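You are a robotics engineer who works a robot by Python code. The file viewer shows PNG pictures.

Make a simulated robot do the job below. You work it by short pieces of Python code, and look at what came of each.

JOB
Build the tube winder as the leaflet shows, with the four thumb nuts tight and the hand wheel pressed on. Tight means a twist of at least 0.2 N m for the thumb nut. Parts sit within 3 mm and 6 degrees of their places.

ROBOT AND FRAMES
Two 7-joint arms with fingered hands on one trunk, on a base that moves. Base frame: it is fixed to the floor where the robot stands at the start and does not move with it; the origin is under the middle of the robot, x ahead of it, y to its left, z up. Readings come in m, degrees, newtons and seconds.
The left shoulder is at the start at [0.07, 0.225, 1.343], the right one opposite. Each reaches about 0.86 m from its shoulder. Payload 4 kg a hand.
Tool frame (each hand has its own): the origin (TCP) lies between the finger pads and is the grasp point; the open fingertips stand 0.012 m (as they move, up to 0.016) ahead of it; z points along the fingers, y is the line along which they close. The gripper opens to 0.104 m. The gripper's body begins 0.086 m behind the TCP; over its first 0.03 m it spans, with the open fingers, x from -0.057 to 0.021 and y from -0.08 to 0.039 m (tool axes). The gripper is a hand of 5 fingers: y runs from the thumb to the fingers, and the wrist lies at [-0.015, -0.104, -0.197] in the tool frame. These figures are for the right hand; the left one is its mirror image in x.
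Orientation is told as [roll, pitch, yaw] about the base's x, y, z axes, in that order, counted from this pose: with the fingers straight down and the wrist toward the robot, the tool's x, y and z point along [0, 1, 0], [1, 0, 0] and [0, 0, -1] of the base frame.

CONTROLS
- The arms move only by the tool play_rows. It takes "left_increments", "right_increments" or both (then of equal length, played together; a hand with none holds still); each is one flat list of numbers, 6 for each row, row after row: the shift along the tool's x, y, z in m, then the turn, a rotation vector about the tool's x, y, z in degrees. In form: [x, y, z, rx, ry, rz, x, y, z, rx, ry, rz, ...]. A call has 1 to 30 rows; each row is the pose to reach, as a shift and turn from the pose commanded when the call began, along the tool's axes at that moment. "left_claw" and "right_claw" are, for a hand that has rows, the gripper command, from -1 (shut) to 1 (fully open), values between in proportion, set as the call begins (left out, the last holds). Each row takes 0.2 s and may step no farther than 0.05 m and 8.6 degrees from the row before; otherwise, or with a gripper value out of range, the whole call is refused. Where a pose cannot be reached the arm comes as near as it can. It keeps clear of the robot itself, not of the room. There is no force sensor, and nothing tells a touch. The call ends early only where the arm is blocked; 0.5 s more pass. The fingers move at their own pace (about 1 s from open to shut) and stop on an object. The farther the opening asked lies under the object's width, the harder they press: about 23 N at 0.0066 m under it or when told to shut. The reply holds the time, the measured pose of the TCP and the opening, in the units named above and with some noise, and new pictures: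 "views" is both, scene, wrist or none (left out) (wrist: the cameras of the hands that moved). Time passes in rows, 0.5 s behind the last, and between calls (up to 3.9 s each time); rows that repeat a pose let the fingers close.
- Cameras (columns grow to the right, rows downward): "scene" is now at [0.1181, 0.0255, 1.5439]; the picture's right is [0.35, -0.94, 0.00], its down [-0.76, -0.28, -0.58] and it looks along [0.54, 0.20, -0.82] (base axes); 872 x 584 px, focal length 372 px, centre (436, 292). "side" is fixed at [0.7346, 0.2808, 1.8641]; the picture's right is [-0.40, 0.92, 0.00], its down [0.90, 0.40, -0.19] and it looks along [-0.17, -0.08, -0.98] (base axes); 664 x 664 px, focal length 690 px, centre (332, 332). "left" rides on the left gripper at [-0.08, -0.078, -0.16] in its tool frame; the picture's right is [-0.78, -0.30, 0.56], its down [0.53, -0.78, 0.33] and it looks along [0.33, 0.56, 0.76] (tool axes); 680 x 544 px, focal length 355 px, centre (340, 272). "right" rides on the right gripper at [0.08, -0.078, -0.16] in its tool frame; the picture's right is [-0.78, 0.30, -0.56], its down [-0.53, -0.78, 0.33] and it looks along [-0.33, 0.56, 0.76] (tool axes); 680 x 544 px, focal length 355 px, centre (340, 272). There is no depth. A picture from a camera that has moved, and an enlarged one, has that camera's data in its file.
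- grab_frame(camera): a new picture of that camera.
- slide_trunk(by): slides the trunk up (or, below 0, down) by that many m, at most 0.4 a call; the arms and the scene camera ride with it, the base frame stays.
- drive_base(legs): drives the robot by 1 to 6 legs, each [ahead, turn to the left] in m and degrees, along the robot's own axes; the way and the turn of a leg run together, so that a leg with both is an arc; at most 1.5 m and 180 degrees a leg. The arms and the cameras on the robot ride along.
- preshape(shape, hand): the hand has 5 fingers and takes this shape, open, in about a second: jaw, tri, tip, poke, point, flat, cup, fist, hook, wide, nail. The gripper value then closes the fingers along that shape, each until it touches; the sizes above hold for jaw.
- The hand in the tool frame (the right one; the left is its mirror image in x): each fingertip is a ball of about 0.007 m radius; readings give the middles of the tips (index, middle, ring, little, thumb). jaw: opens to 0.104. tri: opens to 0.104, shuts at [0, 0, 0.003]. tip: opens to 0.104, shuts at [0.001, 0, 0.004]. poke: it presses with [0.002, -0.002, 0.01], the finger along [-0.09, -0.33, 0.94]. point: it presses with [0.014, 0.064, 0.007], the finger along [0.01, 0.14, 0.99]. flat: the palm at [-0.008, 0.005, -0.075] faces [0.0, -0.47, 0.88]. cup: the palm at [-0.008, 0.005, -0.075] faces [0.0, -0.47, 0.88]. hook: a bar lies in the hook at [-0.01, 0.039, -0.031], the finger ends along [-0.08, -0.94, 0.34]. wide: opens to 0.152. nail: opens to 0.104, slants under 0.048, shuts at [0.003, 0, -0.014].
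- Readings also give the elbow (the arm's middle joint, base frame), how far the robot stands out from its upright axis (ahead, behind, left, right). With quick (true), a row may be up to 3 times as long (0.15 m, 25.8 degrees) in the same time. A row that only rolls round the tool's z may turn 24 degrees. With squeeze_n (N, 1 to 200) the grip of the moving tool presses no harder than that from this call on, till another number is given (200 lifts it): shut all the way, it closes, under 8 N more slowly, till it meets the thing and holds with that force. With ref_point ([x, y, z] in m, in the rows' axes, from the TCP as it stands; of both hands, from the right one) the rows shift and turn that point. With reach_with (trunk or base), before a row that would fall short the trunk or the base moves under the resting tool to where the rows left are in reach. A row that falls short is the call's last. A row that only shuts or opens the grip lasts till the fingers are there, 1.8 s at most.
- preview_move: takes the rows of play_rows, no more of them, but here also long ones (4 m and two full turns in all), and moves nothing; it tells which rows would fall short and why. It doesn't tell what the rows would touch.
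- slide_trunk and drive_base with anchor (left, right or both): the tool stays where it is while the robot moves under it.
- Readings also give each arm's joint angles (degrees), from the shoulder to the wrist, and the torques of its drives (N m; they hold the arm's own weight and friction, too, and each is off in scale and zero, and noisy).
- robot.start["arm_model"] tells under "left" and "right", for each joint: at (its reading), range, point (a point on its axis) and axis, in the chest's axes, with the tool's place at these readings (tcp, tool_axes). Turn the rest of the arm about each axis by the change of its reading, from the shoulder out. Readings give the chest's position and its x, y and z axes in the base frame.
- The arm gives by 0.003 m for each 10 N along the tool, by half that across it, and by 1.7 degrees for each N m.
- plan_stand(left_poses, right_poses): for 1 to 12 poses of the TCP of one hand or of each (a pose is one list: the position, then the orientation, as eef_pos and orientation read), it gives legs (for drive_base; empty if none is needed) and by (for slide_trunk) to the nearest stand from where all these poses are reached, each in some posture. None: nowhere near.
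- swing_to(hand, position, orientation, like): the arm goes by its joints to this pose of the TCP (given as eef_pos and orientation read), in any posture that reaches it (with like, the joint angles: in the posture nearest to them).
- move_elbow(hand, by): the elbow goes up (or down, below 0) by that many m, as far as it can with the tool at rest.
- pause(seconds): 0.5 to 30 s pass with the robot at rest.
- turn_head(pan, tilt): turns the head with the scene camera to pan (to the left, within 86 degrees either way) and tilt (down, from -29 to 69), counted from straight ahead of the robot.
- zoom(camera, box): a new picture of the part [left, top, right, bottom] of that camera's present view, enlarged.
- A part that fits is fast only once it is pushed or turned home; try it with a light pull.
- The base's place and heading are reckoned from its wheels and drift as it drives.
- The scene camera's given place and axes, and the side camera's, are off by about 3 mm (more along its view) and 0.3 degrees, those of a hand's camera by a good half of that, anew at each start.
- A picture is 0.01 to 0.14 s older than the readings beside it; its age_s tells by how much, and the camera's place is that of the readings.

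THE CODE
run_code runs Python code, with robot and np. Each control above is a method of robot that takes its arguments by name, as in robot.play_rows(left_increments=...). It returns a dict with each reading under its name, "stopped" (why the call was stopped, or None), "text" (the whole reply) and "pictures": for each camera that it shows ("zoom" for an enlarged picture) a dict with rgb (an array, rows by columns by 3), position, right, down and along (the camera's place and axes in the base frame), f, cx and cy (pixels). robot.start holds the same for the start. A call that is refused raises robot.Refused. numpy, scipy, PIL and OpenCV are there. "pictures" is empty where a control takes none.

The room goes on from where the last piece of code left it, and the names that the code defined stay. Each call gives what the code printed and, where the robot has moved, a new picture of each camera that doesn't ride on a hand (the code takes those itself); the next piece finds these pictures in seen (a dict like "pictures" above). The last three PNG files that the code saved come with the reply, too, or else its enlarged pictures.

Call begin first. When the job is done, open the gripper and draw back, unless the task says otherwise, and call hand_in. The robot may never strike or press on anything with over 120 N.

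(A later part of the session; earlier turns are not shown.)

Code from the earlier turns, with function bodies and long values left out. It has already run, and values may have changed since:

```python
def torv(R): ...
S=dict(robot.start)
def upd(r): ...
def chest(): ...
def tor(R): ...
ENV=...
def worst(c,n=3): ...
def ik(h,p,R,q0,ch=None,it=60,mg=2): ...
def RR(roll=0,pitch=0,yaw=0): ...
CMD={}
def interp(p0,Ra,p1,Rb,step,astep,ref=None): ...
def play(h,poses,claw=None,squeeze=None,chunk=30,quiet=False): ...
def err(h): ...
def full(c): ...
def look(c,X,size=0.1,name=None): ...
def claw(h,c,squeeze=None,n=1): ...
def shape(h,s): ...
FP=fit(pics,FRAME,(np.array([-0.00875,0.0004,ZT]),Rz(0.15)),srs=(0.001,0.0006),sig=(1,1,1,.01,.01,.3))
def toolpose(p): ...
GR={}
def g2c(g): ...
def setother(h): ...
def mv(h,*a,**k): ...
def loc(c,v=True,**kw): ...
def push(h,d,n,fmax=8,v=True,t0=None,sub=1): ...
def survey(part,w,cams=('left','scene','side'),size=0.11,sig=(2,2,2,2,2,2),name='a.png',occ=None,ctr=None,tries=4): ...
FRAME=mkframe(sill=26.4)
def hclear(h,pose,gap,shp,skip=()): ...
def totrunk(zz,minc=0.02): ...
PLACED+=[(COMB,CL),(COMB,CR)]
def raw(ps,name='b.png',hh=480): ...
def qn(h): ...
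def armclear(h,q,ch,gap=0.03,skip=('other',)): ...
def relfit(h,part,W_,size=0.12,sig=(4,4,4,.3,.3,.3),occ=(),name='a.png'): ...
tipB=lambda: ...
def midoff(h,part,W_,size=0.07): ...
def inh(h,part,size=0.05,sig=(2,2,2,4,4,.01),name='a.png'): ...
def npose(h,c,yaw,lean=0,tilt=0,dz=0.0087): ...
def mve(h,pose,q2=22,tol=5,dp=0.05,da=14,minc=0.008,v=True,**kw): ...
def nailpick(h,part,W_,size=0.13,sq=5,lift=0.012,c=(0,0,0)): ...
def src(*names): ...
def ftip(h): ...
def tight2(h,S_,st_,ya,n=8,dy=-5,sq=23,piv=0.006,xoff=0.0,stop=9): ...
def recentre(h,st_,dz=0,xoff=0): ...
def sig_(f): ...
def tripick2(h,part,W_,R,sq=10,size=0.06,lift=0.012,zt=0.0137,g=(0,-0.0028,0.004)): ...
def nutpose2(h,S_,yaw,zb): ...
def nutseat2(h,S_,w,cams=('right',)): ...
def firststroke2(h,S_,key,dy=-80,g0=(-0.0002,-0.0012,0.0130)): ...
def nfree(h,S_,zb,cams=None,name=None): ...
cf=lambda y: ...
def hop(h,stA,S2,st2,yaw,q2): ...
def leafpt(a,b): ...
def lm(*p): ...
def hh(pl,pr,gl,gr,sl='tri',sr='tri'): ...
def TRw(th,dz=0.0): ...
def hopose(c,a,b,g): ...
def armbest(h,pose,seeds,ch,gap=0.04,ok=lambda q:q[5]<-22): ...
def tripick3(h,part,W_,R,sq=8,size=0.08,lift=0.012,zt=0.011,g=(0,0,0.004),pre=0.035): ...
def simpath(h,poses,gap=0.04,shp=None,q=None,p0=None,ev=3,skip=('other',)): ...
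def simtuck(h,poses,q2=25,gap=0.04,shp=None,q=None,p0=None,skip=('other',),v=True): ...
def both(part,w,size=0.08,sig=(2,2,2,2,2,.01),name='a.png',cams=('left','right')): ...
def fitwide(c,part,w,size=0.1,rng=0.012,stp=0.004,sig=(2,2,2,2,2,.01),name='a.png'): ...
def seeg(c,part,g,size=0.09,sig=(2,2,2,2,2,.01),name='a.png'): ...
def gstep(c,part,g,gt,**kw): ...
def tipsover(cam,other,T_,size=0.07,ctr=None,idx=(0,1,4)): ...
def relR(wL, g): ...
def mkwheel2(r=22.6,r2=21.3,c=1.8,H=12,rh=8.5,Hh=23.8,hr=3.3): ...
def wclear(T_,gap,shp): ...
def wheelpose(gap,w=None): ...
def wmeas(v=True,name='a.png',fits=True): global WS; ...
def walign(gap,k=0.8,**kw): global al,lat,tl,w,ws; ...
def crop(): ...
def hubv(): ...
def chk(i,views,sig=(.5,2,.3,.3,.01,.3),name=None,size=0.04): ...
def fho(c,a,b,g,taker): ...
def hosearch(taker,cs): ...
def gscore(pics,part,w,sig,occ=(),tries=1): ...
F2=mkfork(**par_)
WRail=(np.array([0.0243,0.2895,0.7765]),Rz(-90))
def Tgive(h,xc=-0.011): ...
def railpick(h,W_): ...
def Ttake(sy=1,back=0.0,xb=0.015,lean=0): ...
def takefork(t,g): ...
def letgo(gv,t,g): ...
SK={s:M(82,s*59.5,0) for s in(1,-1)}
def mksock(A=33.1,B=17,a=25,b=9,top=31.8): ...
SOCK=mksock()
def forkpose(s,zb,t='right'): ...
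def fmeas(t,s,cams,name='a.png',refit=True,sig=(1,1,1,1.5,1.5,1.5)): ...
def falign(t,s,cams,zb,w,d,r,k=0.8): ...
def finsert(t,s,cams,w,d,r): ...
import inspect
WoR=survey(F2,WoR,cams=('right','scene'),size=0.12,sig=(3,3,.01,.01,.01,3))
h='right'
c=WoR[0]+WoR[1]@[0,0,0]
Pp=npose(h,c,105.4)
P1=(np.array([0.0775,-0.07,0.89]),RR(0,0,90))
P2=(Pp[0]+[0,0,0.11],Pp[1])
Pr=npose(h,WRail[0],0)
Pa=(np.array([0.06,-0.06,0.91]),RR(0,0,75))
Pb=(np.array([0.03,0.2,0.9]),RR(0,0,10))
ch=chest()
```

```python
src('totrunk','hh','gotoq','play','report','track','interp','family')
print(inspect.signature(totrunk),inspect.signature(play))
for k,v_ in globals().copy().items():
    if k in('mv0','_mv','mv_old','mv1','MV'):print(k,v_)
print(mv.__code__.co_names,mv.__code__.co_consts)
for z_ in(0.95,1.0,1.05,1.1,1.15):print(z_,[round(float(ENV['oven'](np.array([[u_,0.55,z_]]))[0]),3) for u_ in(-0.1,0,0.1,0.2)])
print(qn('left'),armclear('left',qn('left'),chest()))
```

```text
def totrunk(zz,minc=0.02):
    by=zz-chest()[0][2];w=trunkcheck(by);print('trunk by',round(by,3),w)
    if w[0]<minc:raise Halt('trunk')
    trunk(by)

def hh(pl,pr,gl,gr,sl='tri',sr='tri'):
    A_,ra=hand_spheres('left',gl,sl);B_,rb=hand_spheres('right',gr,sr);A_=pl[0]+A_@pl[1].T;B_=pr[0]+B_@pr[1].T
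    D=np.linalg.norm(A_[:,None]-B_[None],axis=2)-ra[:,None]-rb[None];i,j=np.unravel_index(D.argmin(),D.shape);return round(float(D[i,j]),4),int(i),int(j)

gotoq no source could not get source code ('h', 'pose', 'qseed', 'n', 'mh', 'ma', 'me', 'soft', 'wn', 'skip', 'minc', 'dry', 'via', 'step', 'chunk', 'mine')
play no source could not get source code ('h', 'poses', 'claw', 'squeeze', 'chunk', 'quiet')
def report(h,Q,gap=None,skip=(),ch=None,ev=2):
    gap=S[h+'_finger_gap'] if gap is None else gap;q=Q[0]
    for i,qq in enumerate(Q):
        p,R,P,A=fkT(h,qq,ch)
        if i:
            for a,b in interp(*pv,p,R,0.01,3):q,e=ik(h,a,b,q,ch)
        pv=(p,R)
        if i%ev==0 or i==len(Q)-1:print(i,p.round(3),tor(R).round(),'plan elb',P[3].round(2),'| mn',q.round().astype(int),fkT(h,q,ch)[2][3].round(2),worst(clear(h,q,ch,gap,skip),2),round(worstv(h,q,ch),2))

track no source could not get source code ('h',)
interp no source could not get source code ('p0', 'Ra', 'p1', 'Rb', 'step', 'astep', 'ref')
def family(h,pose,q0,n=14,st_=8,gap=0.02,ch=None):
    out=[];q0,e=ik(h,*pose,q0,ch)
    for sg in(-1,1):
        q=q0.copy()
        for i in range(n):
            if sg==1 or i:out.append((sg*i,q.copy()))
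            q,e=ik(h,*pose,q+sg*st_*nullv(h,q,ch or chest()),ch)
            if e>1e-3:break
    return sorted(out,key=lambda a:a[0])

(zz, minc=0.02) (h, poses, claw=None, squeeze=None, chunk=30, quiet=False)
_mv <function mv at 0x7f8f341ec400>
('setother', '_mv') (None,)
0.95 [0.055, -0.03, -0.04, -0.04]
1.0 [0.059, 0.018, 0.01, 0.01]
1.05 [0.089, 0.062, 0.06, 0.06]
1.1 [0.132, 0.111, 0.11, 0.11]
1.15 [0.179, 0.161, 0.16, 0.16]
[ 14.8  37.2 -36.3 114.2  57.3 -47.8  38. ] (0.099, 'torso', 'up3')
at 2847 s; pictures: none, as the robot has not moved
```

```python
setother('left')
PL_=(np.array([0.10,0.44,1.24]),RR(-45,-20,-11))
print(simtuck('left',[(np.array([0.067,0.22,1.12]),CMD['left'][1]),PL_],q2=37,gap=0.04))
setother('right')
print(simtuck('right',[(np.array([0.075,-0.06,1.0]),RR(0,0,89))],q2=22,gap=0.026))
```

```text
[0.067 0.199 1.038] [16, 38, -31, 119, 60, -55, 40]  (0.106, 'torso') (0.101, 'torso') [(0.1415, 'oven', 7)]
[0.067 0.209 1.079] [17, 37, -25, 122, 62, -62, 42]  (0.108, 'torso') (0.102, 'torso') [(0.1639, 'oven', 7)]
[0.067 0.22  1.12 ] [20, 36, -20, 125, 65, -69, 44]  (0.108, 'torso') (0.102, 'torso') [(0.1915, 'oven', 10)]
[0.073 0.257 1.14 ] [18, 38, -12, 124, 71, -70, 38]  (0.112, 'torso') (0.106, 'torso') [(0.1834, 'oven', 45)]
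[0.078 0.293 1.16 ] [16, 36, -2, 123, 75, -75, 30]  (0.113, 'torso') (0.101, 'torso') [(0.1801, 'oven', 45)]
[0.084 0.33  1.18 ] [16, 38, 4, 120, 81, -75, 25]  (0.107, 'torso') (0.107, 'torso') [(0.1859, 'oven', 45)]
[0.089 0.367 1.2  ] [17, 37, 11, 117, 85, -79, 19]  (0.112, 'torso') (0.106, 'torso') [(0.2001, 'oven', 45)]
[0.094 0.403 1.22 ] [19, 36, 17, 112, 88, -83, 14]  (0.111, 'torso') (0.106, 'torso') [(0.2156, 'oven', 19)]
[0.1  0.44 1.24] [22, 38, 20, 107, 92, -85, 9]  (0.111, 'torso') (0.111, 'torso') [(0.2318, 'oven', 19)]
(0.101, 19.046234942493555, array([ 21.706 ,  38.0895,  20.0232, 106.9104,  91.951 , -84.7518,   8.7051]))
[ 0.077 -0.058  0.913] [9, 22, -4, 99, 60, -96, -69]  (0.07, 'torso') (0.064, 'torso') [(0.0425, 'NutRB', 19)]
[ 0.076 -0.059  0.956] [11, 23, -3, 105, 62, -101, -63]  (0.068, 'torso') (0.068, 'torso') [(0.0783, 'NutRB', 19)]
[ 0.075 -0.06   1.   ] [14, 21, 0, 110, 62, -108, -59]  (0.072, 'torso') (0.065, 'torso') [(0.1193, 'NutRB', 19)]
(0.0425, 6.902513944923314, array([  14.056 ,   20.8474,    0.3636,  110.0436,   62.0235, -108.0975,  -59.2047]))
at 2847 s; pictures: none, as the robot has not moved
```

```python
mve('left',(np.array([0.067,0.22,1.12]),CMD['left'][1]),q2=37,tol=8)
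mve('left',PL_,q2=37,tol=8)
mve('right',(np.array([0.075,-0.06,1.0]),RR(0,0,89)),q2=22)
totrunk(1.245);print(chest()[0],CMD['right'][0],CMD['left'][0],qn('right'),qn('left'),armclear('left',qn('left'),chest()),armclear('right',qn('right'),chest()))
shape('right','nail');print(claw('right',g2c(0.034),n=3))
```

```text
left [0.0669 0.2199 1.12  ] [-45.3   0.5 -11.3] q [ 25.  44. -28. 125.  67. -61.  48.] (0.119, 'torso', 'up3') [(0.1916, 'oven', 10), (0.2042, 'leaf', 29)] err [-0.8 -0.6  0.2]
left [0.0999 0.4399 1.2401] [-45. -20. -11.] q [ 22.  37.  21. 107.  91. -86.   9.] (0.109, 'torso', 'up3') [(0.232, 'oven', 19), (0.2602, 'back', 29)] err [ 1.4 -1.2  0.2]
right [ 0.075  -0.06    1.0001] [-0. -0. 89.] q [  14.   26.   -3.  110.   66. -103.  -57.] (0.077, 'rwall', 'up6') [(0.1194, 'NutRB', 19), (0.1245, 'postR', 19)] err [-0.8  0.6  0.9]
trunk by -0.094 (0.035, 'NutRB', 'hand19')
t 2863.6 chest [-0.3704  0.1119  1.2455] head 4.93 stopped None
left [0.0986 0.44   1.1465] [-45.1 -19.9 -11.2] gap 0.0386 tri q [21.9, 36.9, 20.7, 106.9, 91.3, -85.9, 8.5] elb [-0.223  0.558  1.014]
right [ 0.0741 -0.0596  0.906 ] [-0.  -0.1 89. ] gap 0.0261 tip q [13.8, 25.5, -3.0, 110.0, 65.7, -103.5, -57.2] elb [-0.181 -0.24   0.96 ]
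trunk stopped: None
[-0.3704  0.1119  1.2455] [ 0.0741 -0.0596  0.906 ] [0.0986 0.44   1.1465] [  13.8   25.5   -3.   110.    65.7 -103.5  -57.2] [ 21.9  36.9  20.7 106.9  91.3 -85.9   8.5] (0.102, 'oven', 'fore2') (0.076, 'torso', 'up3')
0.0337
at 2867 s; pictures: scene, side
```

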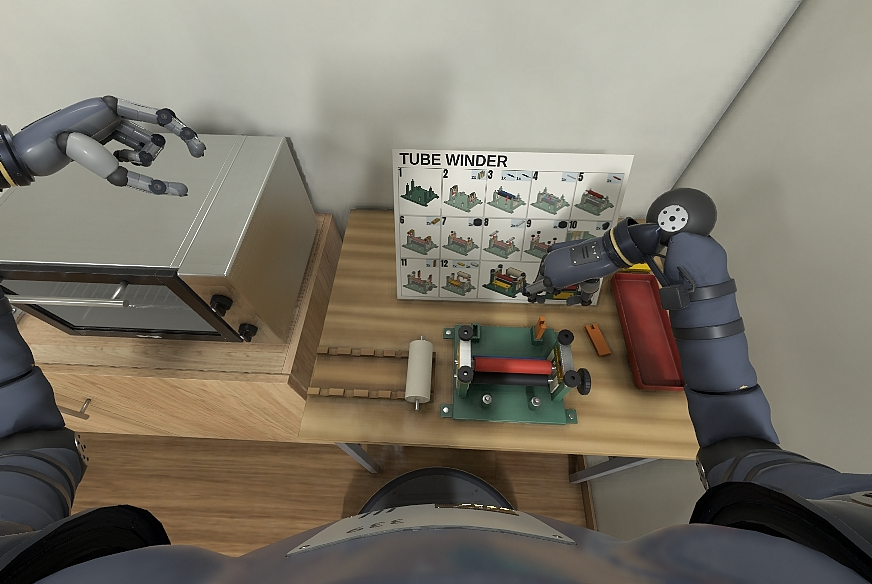

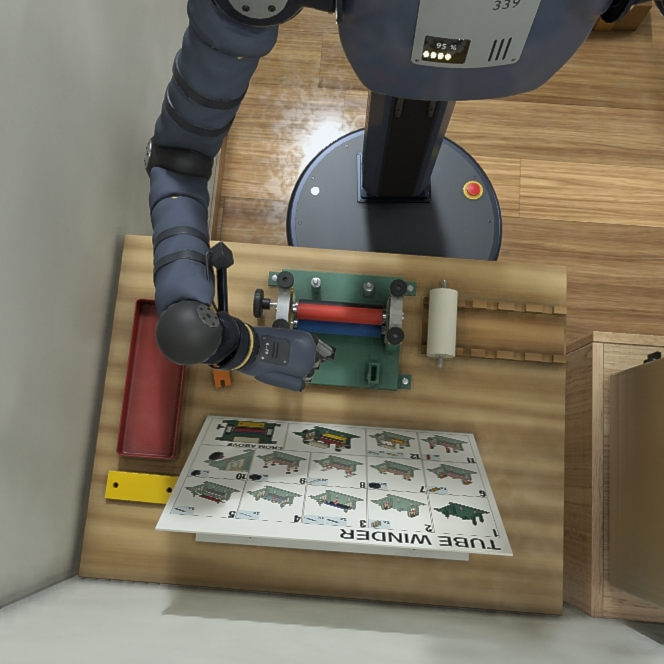

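```python
h='right';setother(h)
cP=np.array([0.002,0.003,0]);Pp=npose(h,WoR[0]+WoR[1]@cP,105.4)
mn,mj,qp=simtuck(h,[(Pp[0]+[0,0,0.15],Pp[1]),Pp],q2=24,gap=0.034,shp='nail',skip=('other','orangeR','table'))
def simfree(h,poses,q,p0,gap,shp,skip=('other',),step=0.04,astep=8):
    ch=chest();pv=p0;n=0
    for P_ in poses:
        for a in interp(*pv,*P_,step,astep):
            for b in interp(*pv,*a,0.01,3):q,e=ik(h,*b,q,ch)
            pv=a;n+=1;print(n,a[0].round(3),tor(a[1]).round(),q.round().astype(int).tolist(),'e%.3f'%e if e>1e-3 else '',armclear(h,q,ch,gap),worst(hclear(h,a,gap,shp,skip),1))
    return q
Pr=npose(h,WRail[0],0)
way=[(Pp[0]+[0,0,0.12],Pp[1]),(np.array([0.085,-0.12,0.905]),RR(0,0,90)),(np.array([0.085,0.1,0.905]),RR(0,0,30)),(np.array([0.05,0.23,0.87]),RR(0,0,5)),(Pr[0]+[0,0,0.03],Pr[1]),Pr]
simfree(h,way,qp,Pp,0.024,'nail',skip=('other','orangeR','table'))
```

```text
[ 0.077 -0.1    0.905] [15, 24, 4, 106, 67, -112, -68]  (0.057, 'rwall') (0.075, 'torso') [(0.047, 'NutRB', 26)]
[ 0.08  -0.14   0.903] [16, 30, 4, 100, 72, -113, -75]  (0.055, 'rwall') (0.055, 'rwall') [(0.0529, 'NutRB', 26)]
[ 0.082 -0.18   0.902] [17, 37, 2, 95, 77, -113, -84]  (0.023, 'rwall') (0.023, 'rwall') [(0.0618, 'rwall', 0)]
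[ 0.082 -0.18   0.852] [15, 30, 6, 90, 68, -113, -92]  (0.03, 'rwall') (0.053, 'rwall') [(0.0497, 'NutRB', 25)]
[ 0.082 -0.18   0.802] [13, 24, 9, 83, 59, -111, -101]  (0.059, 'rwall') (0.063, 'rwall') [(0.0397, 'tray', 20)]
[ 0.082 -0.18   0.752] [13, 23, 7, 76, 56, -105, -107]  (0.063, 'rwall') (0.063, 'rwall') [(0.004, 'tray', 17)]
1 [ 0.082 -0.18   0.792] [  0.   0. 105.] [13, 24, 8, 82, 58, -110, -102]  (0.063, 'rwall', 'fore6') [(0.0336, 'tray', 17)]
2 [ 0.082 -0.18   0.832] [  0.   0. 105.] [14, 27, 7, 87, 63, -113, -96]  (0.063, 'rwall', 'fore6') [(0.0498, 'NutRB', 22)]
3 [ 0.082 -0.18   0.872] [  0.   0. 105.] [15, 33, 4, 92, 72, -113, -88]  (0.04, 'rwall', 'up6') [(0.0596, 'NutRB', 24)]
4 [ 0.084 -0.15   0.889] [ 0.  0. 98.] [14, 30, 5, 98, 70, -111, -77]  (0.055, 'rwall', 'up6') [(0.0514, 'NutRB', 24)]
5 [ 0.085 -0.12   0.905] [ 0.  0. 90.] [14, 26, 6, 104, 67, -110, -66]  (0.071, 'rwall', 'up6') [(0.0551, 'NutRB', 26)]
6 [ 0.085 -0.092  0.905] [ 0.  0. 82.] [13, 23, 5, 109, 62, -106, -58]  (0.071, 'torso', 'up3') [(0.0557, 'NutRB', 26)]
7 [ 0.085 -0.065  0.905] [ 0.  0. 75.] [11, 20, 3, 113, 56, -103, -50]  (0.061, 'torso', 'up3') [(0.0513, 'NutRB', 19)]
8 [ 0.085 -0.037  0.905] [ 0.  0. 67.] [10, 16, 1, 117, 49, -101, -43]  (0.05, 'torso', 'up3') [(0.0544, 'NutRB', 20)]
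9 [ 0.085 -0.01   0.905] [ 0.  0. 60.] [9, 12, -2, 120, 41, -98, -35]  (0.039, 'torso', 'up3') [(0.0617, 'NutRB', 17)]
10 [0.085 0.018 0.905] [ 0.  0. 52.] [8, 8, -6, 122, 32, -97, -27]  (0.026, 'torso', 'up3') [(0.0763, 'NutLB', 26)]
11 [0.085 0.045 0.905] [ 0.  0. 45.] [7, 4, -10, 123, 22, -95, -20]  (0.013, 'torso', 'up3') [(0.0633, 'NutLB', 19)]
12 [0.085 0.073 0.905] [ 0.  0. 37.] [7, -1, -15, 123, 11, -94, -13]  (-0.0, 'torso', 'up3') [(0.0489, 'NutLB', 19)]
13 [0.085 0.1   0.905] [ 0.  0. 30.] [6, -5, -20, 122, 1, -92, -5]  (-0.018, 'torso', 'up5') [(0.0452, 'NutLB', 19)]
14 [0.076 0.132 0.896] [ 0.  0. 24.] [4, -10, -25, 119, -10, -90, 2]  (-0.042, 'torso', 'up5') [(0.044, 'NutLB', 20)]
15 [0.068 0.165 0.888] [ 0.  0. 18.] [2, -14, -30, 115, -20, -87, 10]  (-0.066, 'torso', 'up5') [(0.0607, 'NutLB', 17)]
16 [0.059 0.198 0.879] [ 0.  0. 11.] [1, -18, -35, 110, -30, -85, 18]  (-0.089, 'torso', 'up5') [(0.0717, 'NutLB', 45)]
17 [0.05 0.23 0.87] [0. 0. 5.] [1, -21, -39, 104, -37, -85, 29]  (-0.097, 'torso', 'up5') [(0.0844, 'paper', 19)]
18 [0.041 0.249 0.847] [0. 0. 3.] [1, -21, -42, 99, -39, -83, 36]  (-0.099, 'torso', 'up5') [(0.0749, 'rails', 19)]
19 [0.033 0.268 0.824] [0. 0. 2.] [1, -21, -45, 93, -40, -81, 43]  (-0.098, 'torso', 'up5') [(0.0519, 'rails', 19)]
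20 [0.024 0.286 0.801] [0. 0. 0.] [3, -21, -48, 86, -41, -80, 51]  (-0.092, 'torso', 'up5') [(0.0291, 'rails', 26)]
21 [0.024 0.286 0.771] [0. 0. 0.] [3, -20, -47, 82, -41, -76, 54]  (-0.09, 'torso', 'up5') [(0.0039, 'rails', 26)]
at 2867 s; pictures: none, as the robot has not moved
```

```python
WS=(SK[1][0]+[0.002,0,0.0318],SK[1][1])
for ya in(90,80,100):
  Ps=npose(h,WS[0],ya);print(ya,worst(hclear(h,Ps,0.034,'nail',('other',)),4),worst(hclear(h,(WS[0]+[0,0,0.0074],RR(0,0,ya)),0.036,'tri',('other',)),4))
mv(h,d=[0,0,0.0],check=False,v=False)
totrunk(1.30)
mn,mj,qp=simtuck(h,[(Pp[0]+[0,0,0.15],Pp[1]),Pp],q2=24,gap=0.034,shp='nail',skip=('other','orangeR','table'))
Ps=npose(h,WS[0],90)
way=[(Pp[0]+[0.005,0,0.115],Pp[1]),(np.array([0.095,-0.12,0.88]),RR(0,0,95)),(np.array([0.09,0.05,0.875]),RR(0,0,90)),(Ps[0]+[0,0,0.01],Ps[1])]
simfree(h,way,qp,Pp,0.024,'nail',skip=('other','orangeR','table'))
```

```text
90 [(0.0087, 'socks', 19), (0.0149, 'NutLB', 11), (0.0185, 'BarL', 11), (0.02, 'postL', 11)] [(0.0074, 'socks', 19), (0.0133, 'NutLB', 11), (0.0163, 'plate', 26), (0.0193, 'postL', 11)]
80 [(0.0085, 'socks', 19), (0.0177, 'NutLB', 11), (0.0211, 'plate', 26), (0.0212, 'BarL', 11)] [(0.007, 'socks', 19), (0.0159, 'NutLB', 11), (0.0163, 'plate', 26), (0.0217, 'tabs', 26)]
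100 [(0.0082, 'socks', 19), (0.0123, 'NutLB', 11), (0.0159, 'BarL', 11), (0.0172, 'postL', 11)] [(0.007, 'socks', 19), (0.011, 'NutLB', 11), (0.0158, 'BarL', 23), (0.0163, 'plate', 26)]
trunk by 0.055 (0.047, 'NutRB', 'hand19')
t 2870.0 chest [-0.3704  0.1113  1.2992] head 4.93 stopped None
left [0.101  0.4407 1.1988] [-45.1 -19.9 -11.2] gap 0.0386 tri q [22.1, 36.9, 20.7, 106.9, 91.2, -86.0, 8.5] elb [-0.224  0.554  1.066]
right [ 0.0745 -0.0595  0.9597] [-0.1 -0.1 88.9] gap 0.0337 nail q [13.9, 25.6, -3.1, 110.2, 65.8, -103.5, -57.0] elb [-0.177 -0.242  1.014]
trunk stopped: None
[ 0.077 -0.1    0.94 ] [13, 24, 3, 104, 65, -109, -70]  (0.057, 'rwall') (0.073, 'torso') [(0.0784, 'NutRB', 26)]
[ 0.08  -0.14   0.921] [14, 25, 7, 97, 65, -113, -82]  (0.063, 'rwall') (0.076, 'torso') [(0.0666, 'NutRB', 26)]
[ 0.082 -0.18   0.902] [14, 30, 6, 89, 67, -113, -93]  (0.055, 'rwall') (0.055, 'rwall') [(0.0618, 'rwall', 0)]
[ 0.082 -0.18   0.852] [13, 24, 9, 83, 58, -111, -101]  (0.061, 'rwall') (0.063, 'rwall') [(0.0497, 'NutRB', 25)]
[ 0.082 -0.18   0.802] [13, 23, 7, 75, 55, -105, -107]  (0.063, 'rwall') (0.063, 'rwall') [(0.0397, 'tray', 20)]
[ 0.082 -0.18   0.752] [14, 24, 2, 65, 57, -97, -113]  (0.063, 'rwall') (0.063, 'rwall') [(0.004, 'tray', 17)]
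1 [ 0.084 -0.18   0.79 ] [  0.   0. 105.] [13, 25, 4, 72, 58, -101, -108]  (0.063, 'rwall', 'fore6') [(0.0321, 'tray', 17)]
2 [ 0.086 -0.18   0.829] [  0.   0. 105.] [13, 26, 5, 79, 60, -106, -103]  (0.063, 'rwall', 'fore6') [(0.0515, 'NutRB', 22)]
3 [ 0.087 -0.18   0.867] [  0.   0. 105.] [14, 27, 7, 84, 62, -111, -98]  (0.063, 'rwall', 'fore6') [(0.061, 'NutRB', 24)]
4 [ 0.091 -0.15   0.874] [  0.   0. 100.] [14, 23, 7, 88, 60, -109, -91]  (0.072, 'torso', 'up3') [(0.048, 'NutRB', 24)]
5 [ 0.095 -0.12   0.88 ] [ 0.  0. 95.] [13, 20, 6, 92, 57, -107, -84]  (0.063, 'torso', 'up3') [(0.0483, 'NutRB', 27)]
6 [ 0.094 -0.086  0.879] [ 0.  0. 94.] [13, 17, 4, 95, 55, -106, -80]  (0.055, 'torso', 'up3') [(0.0474, 'NutRB', 26)]
7 [ 0.093 -0.052  0.878] [ 0.  0. 93.] [13, 14, 1, 96, 52, -104, -76]  (0.046, 'torso', 'up3') [(0.0486, 'NutRB', 19)]
8 [ 0.092 -0.018  0.877] [ 0.  0. 92.] [13, 11, -1, 98, 49, -102, -73]  (0.037, 'torso', 'up3') [(0.0521, 'forkR', 19)]
9 [0.091 0.016 0.876] [ 0.  0. 91.] [13, 7, -4, 98, 46, -101, -70]  (0.028, 'torso', 'up3') [(0.0542, 'NutLB', 24)]
10 [0.09  0.05  0.875] [ 0.  0. 90.] [13, 4, -7, 98, 42, -99, -67]  (0.02, 'torso', 'up3') [(0.0439, 'NutLB', 26)]
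11 [0.086 0.054 0.848] [ 0.  0. 90.] [12, 4, -8, 95, 42, -95, -70]  (0.017, 'torso', 'up3') [(0.0364, 'NutLB', 25)]
12 [0.082 0.057 0.821] [ 0.  0. 90.] [10, 4, -8, 92, 41, -91, -73]  (0.015, 'torso', 'up3') [(0.03, 'NutLB', 22)]
13 [0.078 0.061 0.794] [ 0.  0. 90.] [9, 3, -9, 88, 40, -87, -75]  (0.013, 'torso', 'up3') [(0.013, 'socks', 19)]
at 2870 s; pictures: scene, side
```

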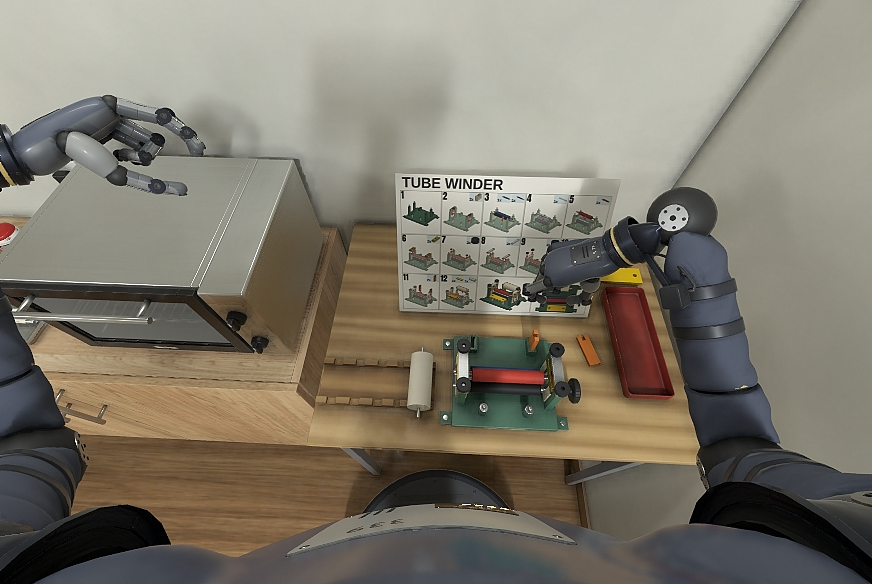

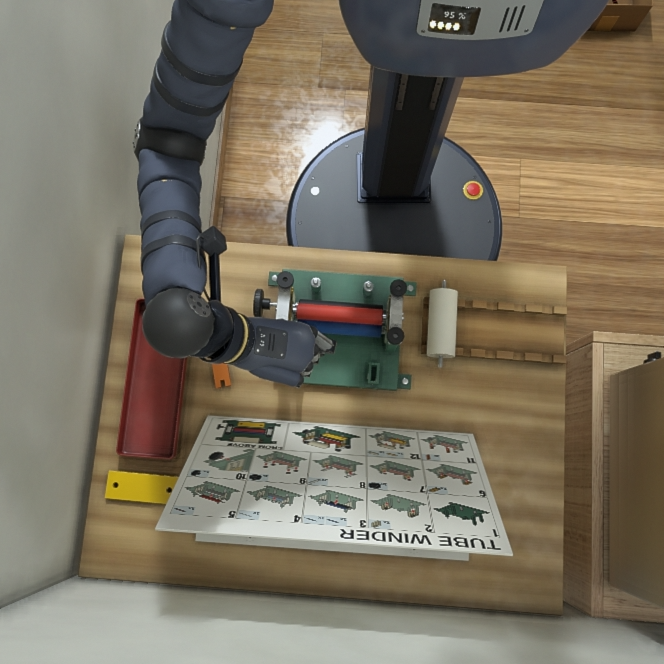

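```python
mve(h,(np.array([0.09,-0.06,0.89]),RR(0,0,90)),q2=24)
mve(h,(np.array([0.09,0.05,0.875]),RR(0,0,90)),q2=15)
mv(h,Ps[0]+[0,0,0.018],Ps[1],step=0.015,minc=0.006)
loc(h);tp=toolpose(full(h));print('true-cmd',((tp[0]-CMD[h][0])*1000).round(1),torv(tp[1]@CMD[h][1].T).round(2))
tp2=relfit(h,SOCK,SK[1],size=0.08,sig=(3,3,1,.1,.1,.1),occ=[(FRAME,FP)]+PLACED)
offS=tp2[0]-CMD[h][0]
```

```text
right [ 0.0904 -0.0601  0.8902] [-0.  -0.  89.9] q [ 12.  27.  -9.  99.  64. -93. -66.] (0.073, 'rwall', 'up6') [(0.0495, 'NutRB', 19), (0.0567, 'postR', 19)] err [ 0.7 -0.1  0.4]
right [0.0898 0.0499 0.875 ] [ 0.  0. 90.] q [ 15.  12. -15.  98.  50. -92. -62.] (0.04, 'torso', 'up3') [(0.0427, 'NutLB', 26), (0.0485, 'postL', 26)] err [-1.1 -0.4  0.1]
right [0.078  0.061  0.8019] [ 0.  0. 90.] err [ 0.4  0.  -1.1] [-0.2   0.   -0.15] gap 0.0338 q [ 12  13 -20  89  50 -80 -67] [(0.017, 'NutLB', 'hand11'), (0.021, 'socks', 'hand19')]
loc right n 6 edges 313 d [-0.41 -0.4  -0.09  0.19  0.17  0.03]
true-cmd [-1.7  1.8 -0.2] [0.15 0.08 0.01]
gfit [ 73.5  61.6 757.1] [-0.01  0.    0.22] scores [0.51, 0.51, 0.51, 0.51, 0.51, 0.51] final 0.48
true-cmd [-2.2  1.2  0.7]
at 2877 s; pictures: scene, side, a.png
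```

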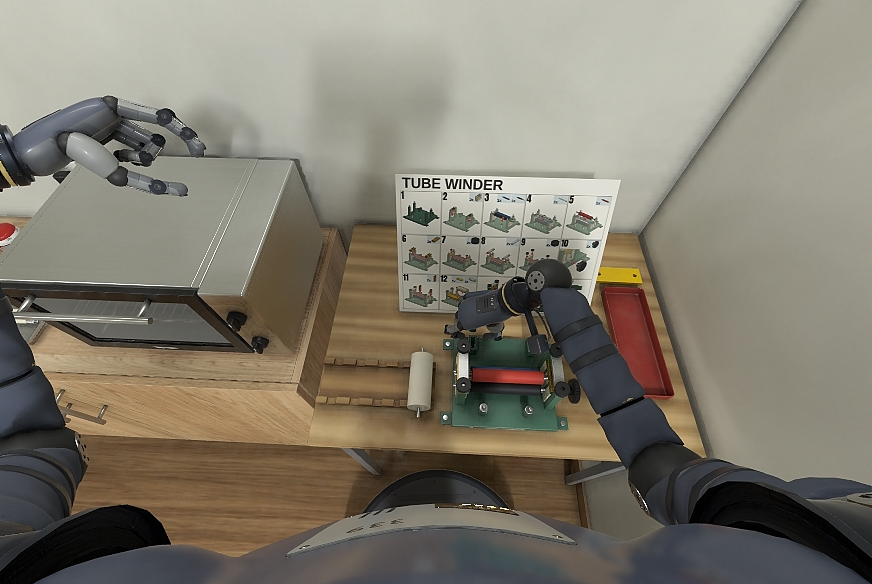

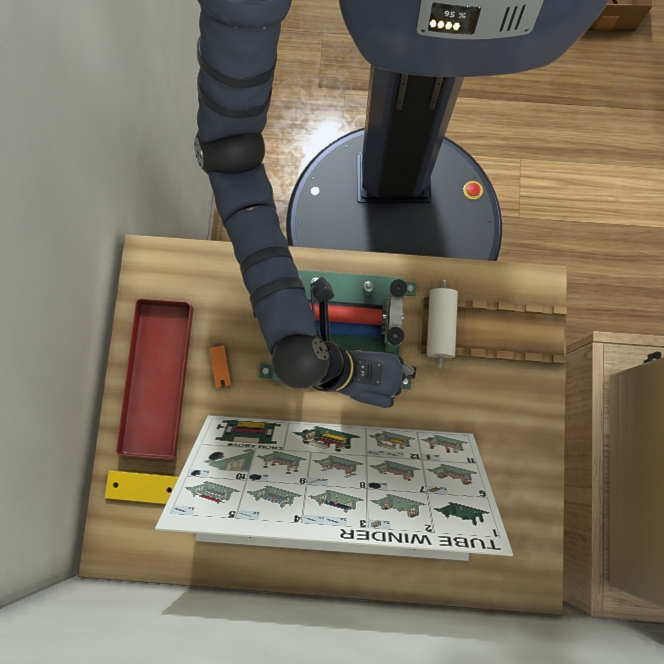

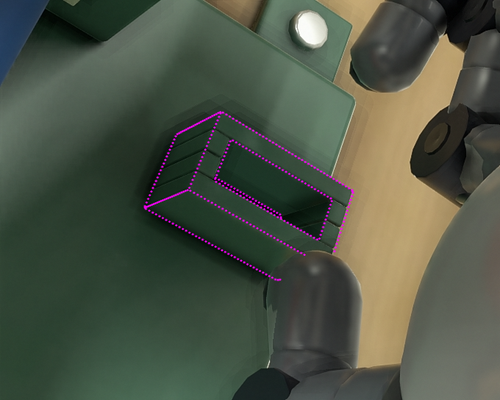

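```python
def pclear(part,W_,skip=('other',),n=4):
    X=W_[0]+part.X@W_[1].T;return sorted((round(float(f(X).min()),4),k) for k,f in ENV.items() if k not in skip)[:n]
for du in(0,0.002,0.005):print(du,pclear(F2,(SK[1][0]+[du,0,0.0318],SK[1][1])),(FRAME.sdf((SK[1][0]+[du,0,0.033]+F2.X@SK[1][1].T-FP[0])@FP[1]).min()))
mv(h,np.array([0.09,0.05,0.875]),RR(0,0,90),step=0.02,minc=0.006,v=False)
mve(h,(np.array([0.095,-0.10,0.88]),RR(0,0,93)),q2=22,dp=0.03)
mve(h,(Pp[0]+[0.005,0,0.10],Pp[1]),q2=23,dp=0.02,da=5)
mve(h,(Pp[0]+[0.0,0,0.035],Pp[1]),q2=26,dp=0.03)
print(midoff(h,F2,WoR,size=0.1))
```

```text
0 [(0.0008, 'socks'), (0.0066, 'postL'), (0.0199, 'plate'), (0.024, 'blue')] 0.0027250534801185984
0.002 [(0.0008, 'socks'), (0.0085, 'postL'), (0.0199, 'plate'), (0.026, 'blue')] 0.002732944479907418
0.005 [(0.0008, 'socks'), (0.0114, 'postL'), (0.0199, 'plate'), (0.029, 'blue')] 0.0027448602830547264
right [ 0.0949 -0.0999  0.88  ] [-0.  0. 93.] q [  12.   24.   -1.   94.   62. -100.  -77.] (0.073, 'torso', 'up3') [(0.047, 'NutRB', 26), (0.053, 'forkR', 26)] err [-1.3  1.   0.4]
right [ 0.0875 -0.1799  0.852 ] [  0.    0.  105.4] q [  14.   26.    6.   82.   61. -109. -100.] (0.064, 'rwall', 'fore6') [(0.0527, 'NutRB', 25), (0.0547, 'postR', 25)] err [ 0.7  0.7 -0.2]
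right [ 0.0824 -0.1799  0.7871] [  0.    0.  105.4] q [  13.   28.   -2.   72.   63.  -98. -107.] (0.062, 'rwall', 'up6') [(0.0272, 'tray', 17), (0.0302, 'orangeR', 19)] err [0.3 0.3 0.5]
gfit [  78.2 -184.7  757.8] [ 0.07 -0.1  15.41] scores [0.8, 0.8, 0.8, 0.8, 0.8, 0.8] final 0.79
true-cmd [-1.4  1.2 -1. ]
mid-part [ 1.3  4.2 42.9] tool [ -2.4   3.9 -42.9] [0.3 0.3 0.5]
[0.0013 0.0042 0.0429]
at 2895 s; pictures: scene, side, a.png
```

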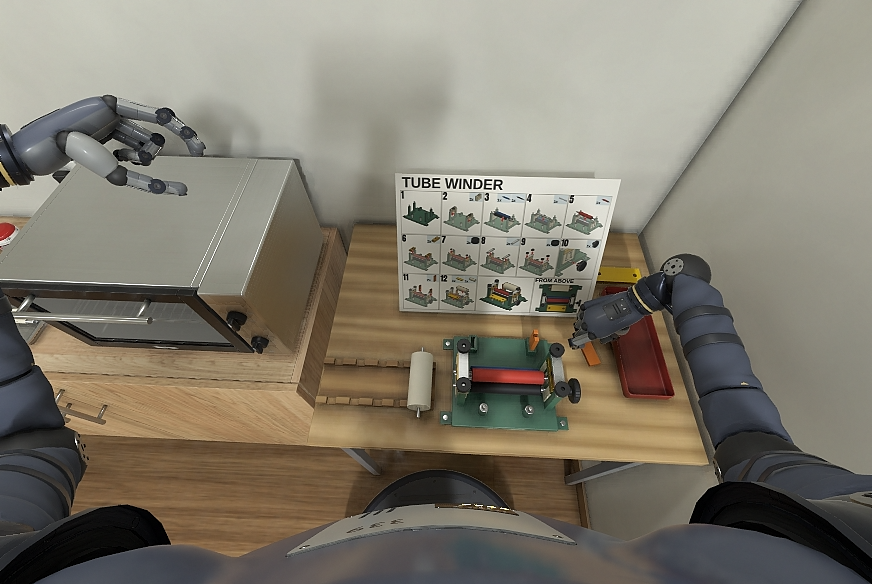

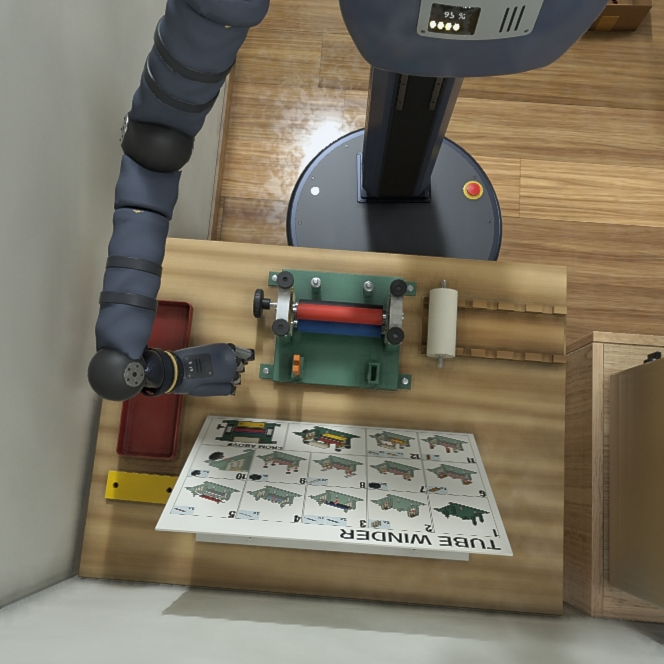

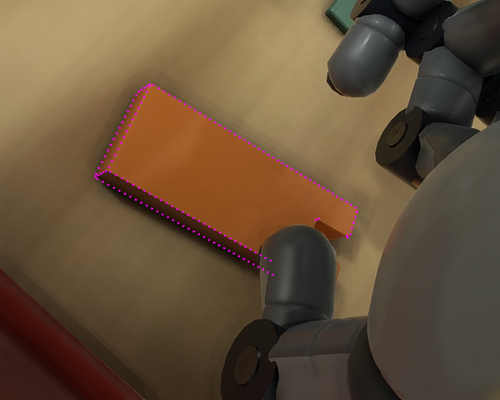

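```python
WS=(SK[1][0]+[0.003,0,0.0318],SK[1][1])
w=nailpick(h,F2,WoR,size=0.1,lift=0.005,c=(-0.0015,0.002,0));t_=S['time'] if 'time' in S else None
g=GR[h];print('fork z',w[0][2]-WoR[0][2],'tilt',w[1][:,2].round(3),t_)
ok=(w[0][2]-WoR[0][2]>0.003) and w[1][2,2]>np.cos(np.radians(4)) and 0.017<S['right_finger_gap']<0.03
if ok:
    yf=np.degrees(np.arctan2(w[1][1,0],w[1][0,0]));Rt=RR(0,0,105.4-yf+0.25)
    pt=WS[0]-Rt@g[0]-offS
    way=[(CMD[h][0]+[0.001,0,0.02],CMD[h][1]),(CMD[h][0]+[0.005,0,0.115],CMD[h][1]),(np.array([0.095,-0.12,0.88]),RR(0,0,95)),(np.array([0.09,0.05,0.875]),Rt),(pt+[0.002,0,0.03],Rt),(pt+[0,0,0.012],Rt),(pt+[0,0,0.004],Rt)]
    L=[];pv=CMD[h]
    for P_ in way:L+=list(interp(*pv,*P_,0.032,7));pv=P_
    r_=play(h,L);print(len(L),CMD[h][0],pt,err(h),qn(h).round(),S['right_finger_gap'])
    loc(h,v=False);w=inh(h,F2,size=0.1,sig=(1.5,1.5,1.5,4,4,3));print('over rest',((w[0]-WS[0])*1000).round(1),torv(w[1]@WS[1].T).round(1))
    d=w[0]-WS[0]
    if np.abs(d[:2]).max()<0.003 and d[2]<0.008:
        push(h,[-d[0]*0.5,-d[1]*0.5,-d[2]-0.0005],2,fmax=3)
```

```text
gfit [  78.2 -184.7  757.8] [ 0.05 -0.07 15.41] scores [0.81, 0.81, 0.81, 0.8, 0.8, 0.8] final 0.8
true-cmd [-1.4  1.3 -1.1]
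mid-part [ 1.4  4.3 42.8] tool [ -2.5   3.9 -42.8] [0.3 0.3 0.5]
gfit [  78.2 -184.6  757.7] [ 0.11 -0.11 15.41] scores [0.62, 0.62, 0.62, 0.61, 0.61, 0.61] final 0.61
true-cmd [-1.6  1.8 -1. ]
mid-part [-2.2  2.  13.6] tool [  1.5   2.6 -13.6] [-1.2 -0.5 -0.4]
1.7 [-0.0, 0.0, 0.0] [0.2, 0.6, -0.8]
3.4 [-0.5, 0.1, -0.4] [-0.1, -0.5, -0.9]
5.2 [-1.6, 0.2, 2.6] [-0.6, 0.3, 0.7]
6.9 [-0.8, 1.1, 2.4] [-0.6, -0.0, 2.2]
8.6 [-1.6, -1.3, 6.2] [0.6, -0.3, 3.2]
contact at (np.float64(8.6), [-1.6, -1.3, 6.2], [0.6, -0.3, 3.2])
gfit [  78.3 -184.5  757.5] [ 0.15 -0.08 15.41] scores [0.59, 0.59, 0.59, 0.59, 0.59, 0.59] final 0.58
true-cmd [-1.7  1.7  2.9]
mid-part [-2.1  2.2  9.6] tool [ 1.4  2.8 -9.6] [ 0.6 -0.3  3.2]
gap 0.0207 [[0.003, 0.0168, -0.014], [0.0019, -0.0188, -0.0151]] [-1.   0.1  1.4]
gfit [  78.  -182.8  757.5] [ 0.    0.   15.47] scores [0.67, 0.67, 0.67, 0.67, 0.67, 0.67] final 0.65
true-cmd [-0.5  0.6  1.3]
gfit [  79.1 -182.6  759.4] [-0.35  0.11 15.78] scores [0.69, 0.69, 0.69, 0.69, 0.69] final 0.68
inh [ 0.6 -0.9 -4.2] axis [-0.002  0.008 -1.   ] moved [-0.1  1.   1.5] [ 0.1 -0.1 -0.4] gap 0.0198
fork z 0.0016147844315327342 tilt [0.    0.006 1.   ] 2902.0
at 2902 s; pictures: scene, side, a.png
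```

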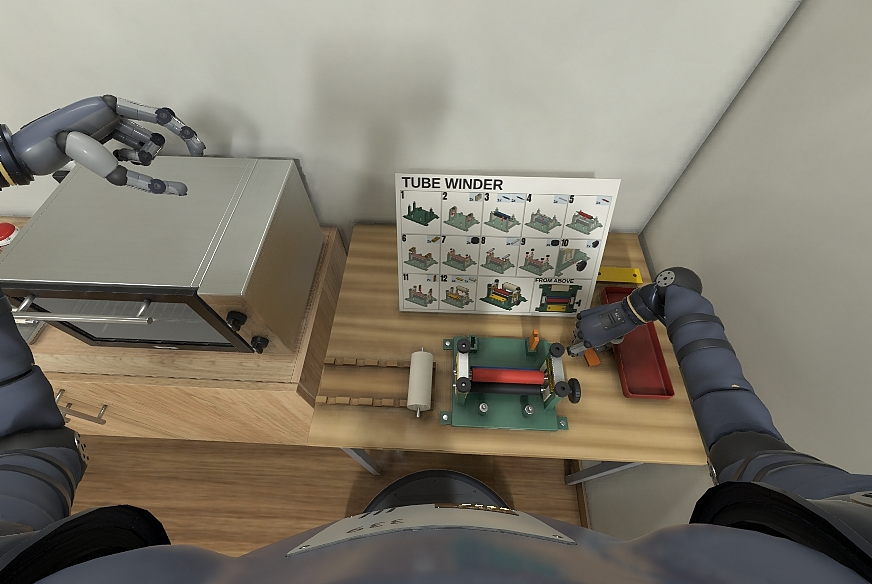

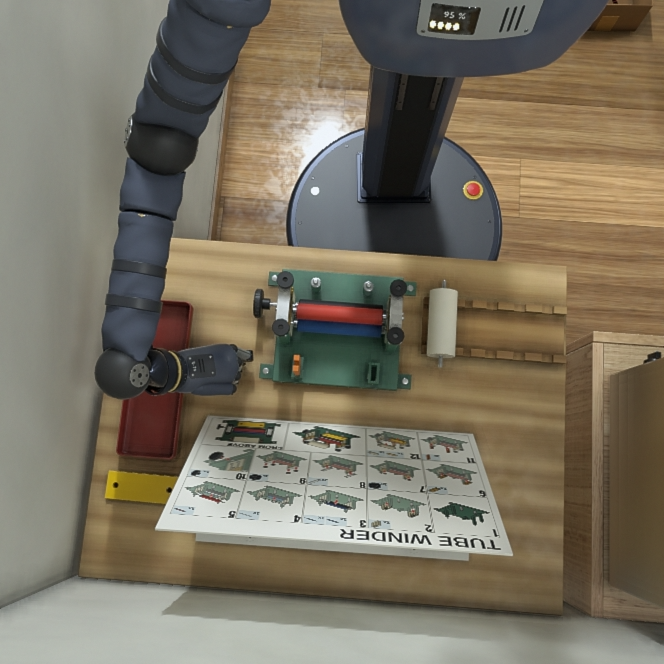

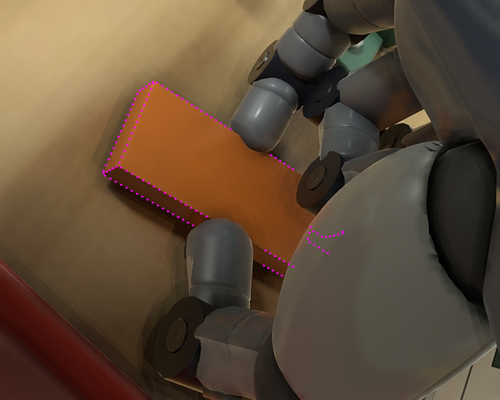

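```python
mv(h,d=[0,0,0.003],free=False,check=False,v=False,step=0.004)
w=inh(h,F2,size=0.1,sig=(1.5,1.5,1.5,4,4,3));print(S['time'],w[0][2]-WoR[0][2])
upd(robot.pause(seconds=3))
w=inh(h,F2,size=0.1,sig=(1.5,1.5,1.5,4,4,3));print(S['time'],w[0][2]-WoR[0][2],ftip(h))
```

```text
gfit [  79.  -182.2  760.8] [-0.24  0.52 15.95] scores [0.68, 0.68, 0.68, 0.68, 0.67] final 0.67
inh [ 0.5 -0.7 -3.6] axis [-0.011  0.006 -1.   ] moved [-0.1  0.3  0.6] [-0.1  0.5 -0.2] gap 0.0198
2902.6 0.0030257748394498796
gfit [  78.8 -181.9  760.3] [-0.11  1.19 16.26] scores [0.67, 0.67, 0.67, 0.67, 0.66] final 0.66
inh [ 0.6 -0.5 -3.2] axis [-0.023  0.004 -1.   ] moved [0.  0.2 0.3] [-0.1  0.6 -0.3] gap 0.0198
2905.6 0.002483154983229263 [[3.0, 16.8, -14.0], [-8.0, -3.2, -57.6], [2.8, -18.4, -14.7]]
at 2906 s; pictures: scene, side, a.png
```

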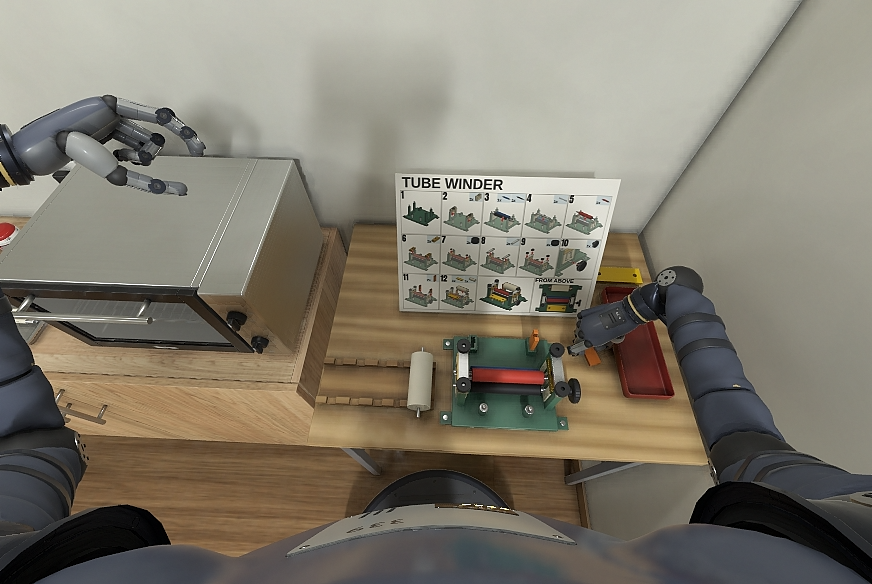

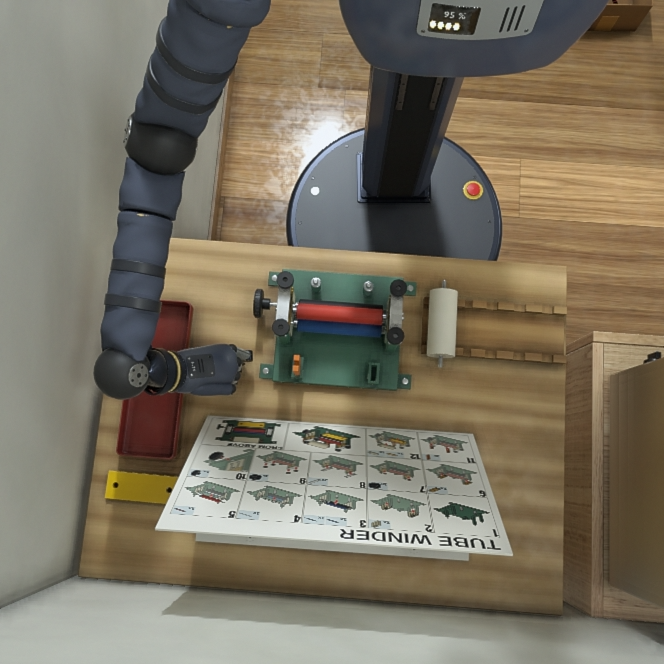

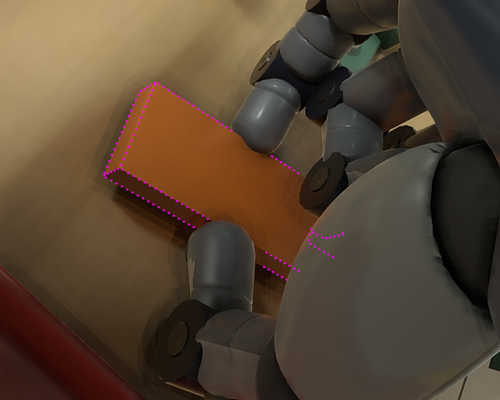

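```python
g=GR[h]
yf=np.degrees(np.arctan2(w[1][1,0],w[1][0,0]));Rt=RR(0,0,105.4-yf+0.25)
pt=WS[0]-Rt@g[0]-offS
way=[(CMD[h][0]+[0.001,0,0.02],CMD[h][1]),(CMD[h][0]+[0.005,0,0.115],CMD[h][1]),(np.array([0.095,-0.12,0.88]),RR(0,0,95)),(np.array([0.09,0.05,0.875]),Rt),(pt+[0.002,0,0.03],Rt),(pt+[0,0,0.013],Rt),(pt+[0,0,0.005],Rt)]
L=[];pv=CMD[h]
for P_ in way:L+=list(interp(*pv,*P_,0.032,7));pv=P_
r_=play(h,L);print(len(L),CMD[h][0],pt,err(h),qn(h).round(),S['right_finger_gap'],S['time'])
loc(h,v=False);w=inh(h,F2,size=0.1,sig=(1.5,1.5,1.5,4,4,3));print('over rest',((w[0]-WS[0])*1000).round(1),torv(w[1]@WS[1].T).round(1))
d=w[0]-WS[0]
if np.abs(d[:2]).max()<0.004 and d[2]<0.008:
    push(h,[-d[0]*0.7,-d[1]*0.7,-d[2]-0.0003],2,fmax=3)
    loc(h,v=False);w=inh(h,F2,size=0.1,sig=(1.5,1.5,1.5,4,4,3));print('over rest',((w[0]-WS[0])*1000).round(1),torv(w[1]@WS[1].T).round(1))
```

```text
16 [0.0788 0.0603 0.7909] [0.0788 0.0603 0.7859] (array([-0. , -0.2, -0.6]), array([ 0.1 , -0.  ,  0.25])) [ 13.  16. -25.  87.  53. -76. -66.] 0.0198 2909.2
gfit [ 76.5  61.4 793.4] [ 1.06  1.65 -1.36] scores [0.68, 0.68, 0.68, 0.68, 0.68] final 0.67
inh [ 1.1 -0.6 -2.8] axis [-0.028 -0.015 -1.   ] moved [ 0.5 -0.1  0.5] [-1.   0.3  2.1] gap 0.0198
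over rest [0.5 0.4 3.5] [ 1.1  1.6 -1.6]
1.9 [-0.0, 0.0, 0.0] [0.9, -0.4, 0.5]
3.9 [-2.3, -2.4, 0.3] [1.1, -0.1, 0.7]
gfit [ 76.5  59.9 790.9] [ 2.27  1.12 -0.47] scores [0.66, 0.66, 0.66, 0.65, 0.65] final 0.66
inh [ 1.1 -1.3 -3.4] axis [-0.018 -0.034 -0.999] moved [-0.  -0.7 -0.6] [-1.1 -0.6 -0.8] gap 0.0192
over rest [ 0.6 -1.1  1. ] [ 2.3  1.1 -0.7]
at 2910 s; pictures: scene, side, a.png
```

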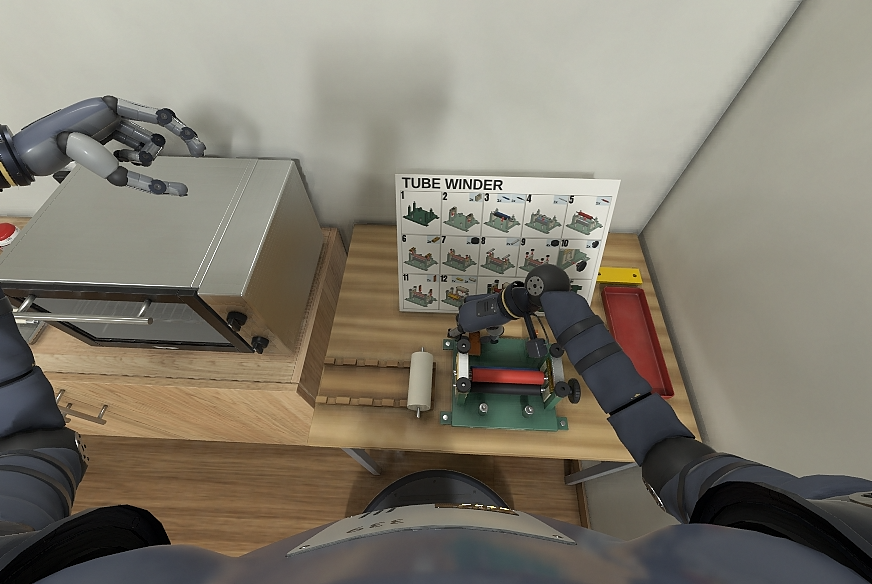

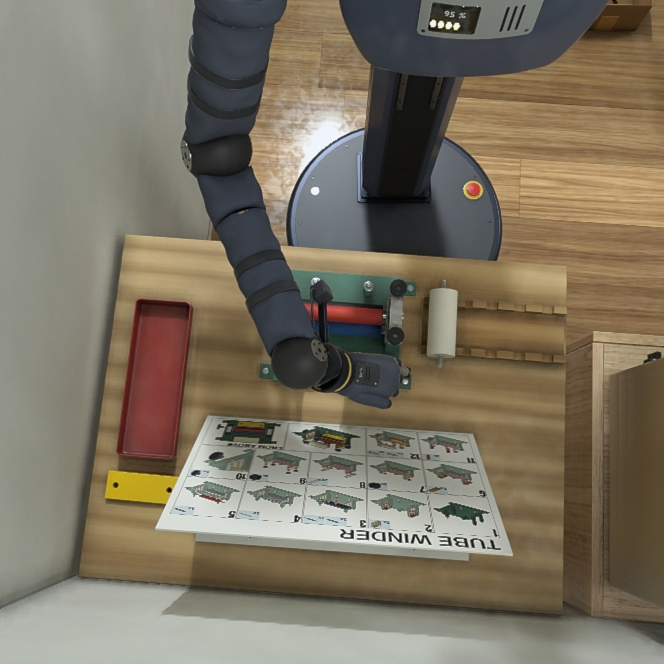

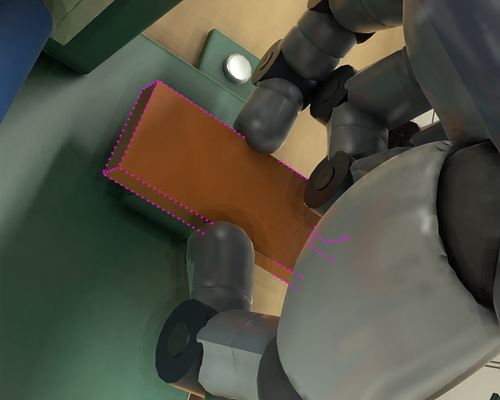

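```python
push(h,[0,0.0003,-0.001],1,fmax=3)
print(claw(h,g2c(0.034),n=4))
mv(h,d=[0.001,0,0.014],free=False,check=False,v=False,step=0.005)
WS2=survey(F2,WS,cams=('right','scene'),size=0.1,sig=(2,2,1,1,1,3));print(((WS2[0]-WS[0])*1000).round(1),torv(WS2[1]@WS[1].T).round(1))
```

```text
1.0 [-0.0, 0.0, 0.0] [-0.3, -1.2, -0.6]
0.0333
gfit [ 76.1  59.2 790.6] [-0.28  0.15 -0.76] scores [0.74, 0.74, 0.74, 0.73] final 0.73
[ 0.2 -1.8  0.7] [-0.3  0.2 -1. ]
at 2913 s; pictures: scene, side, a.png
```

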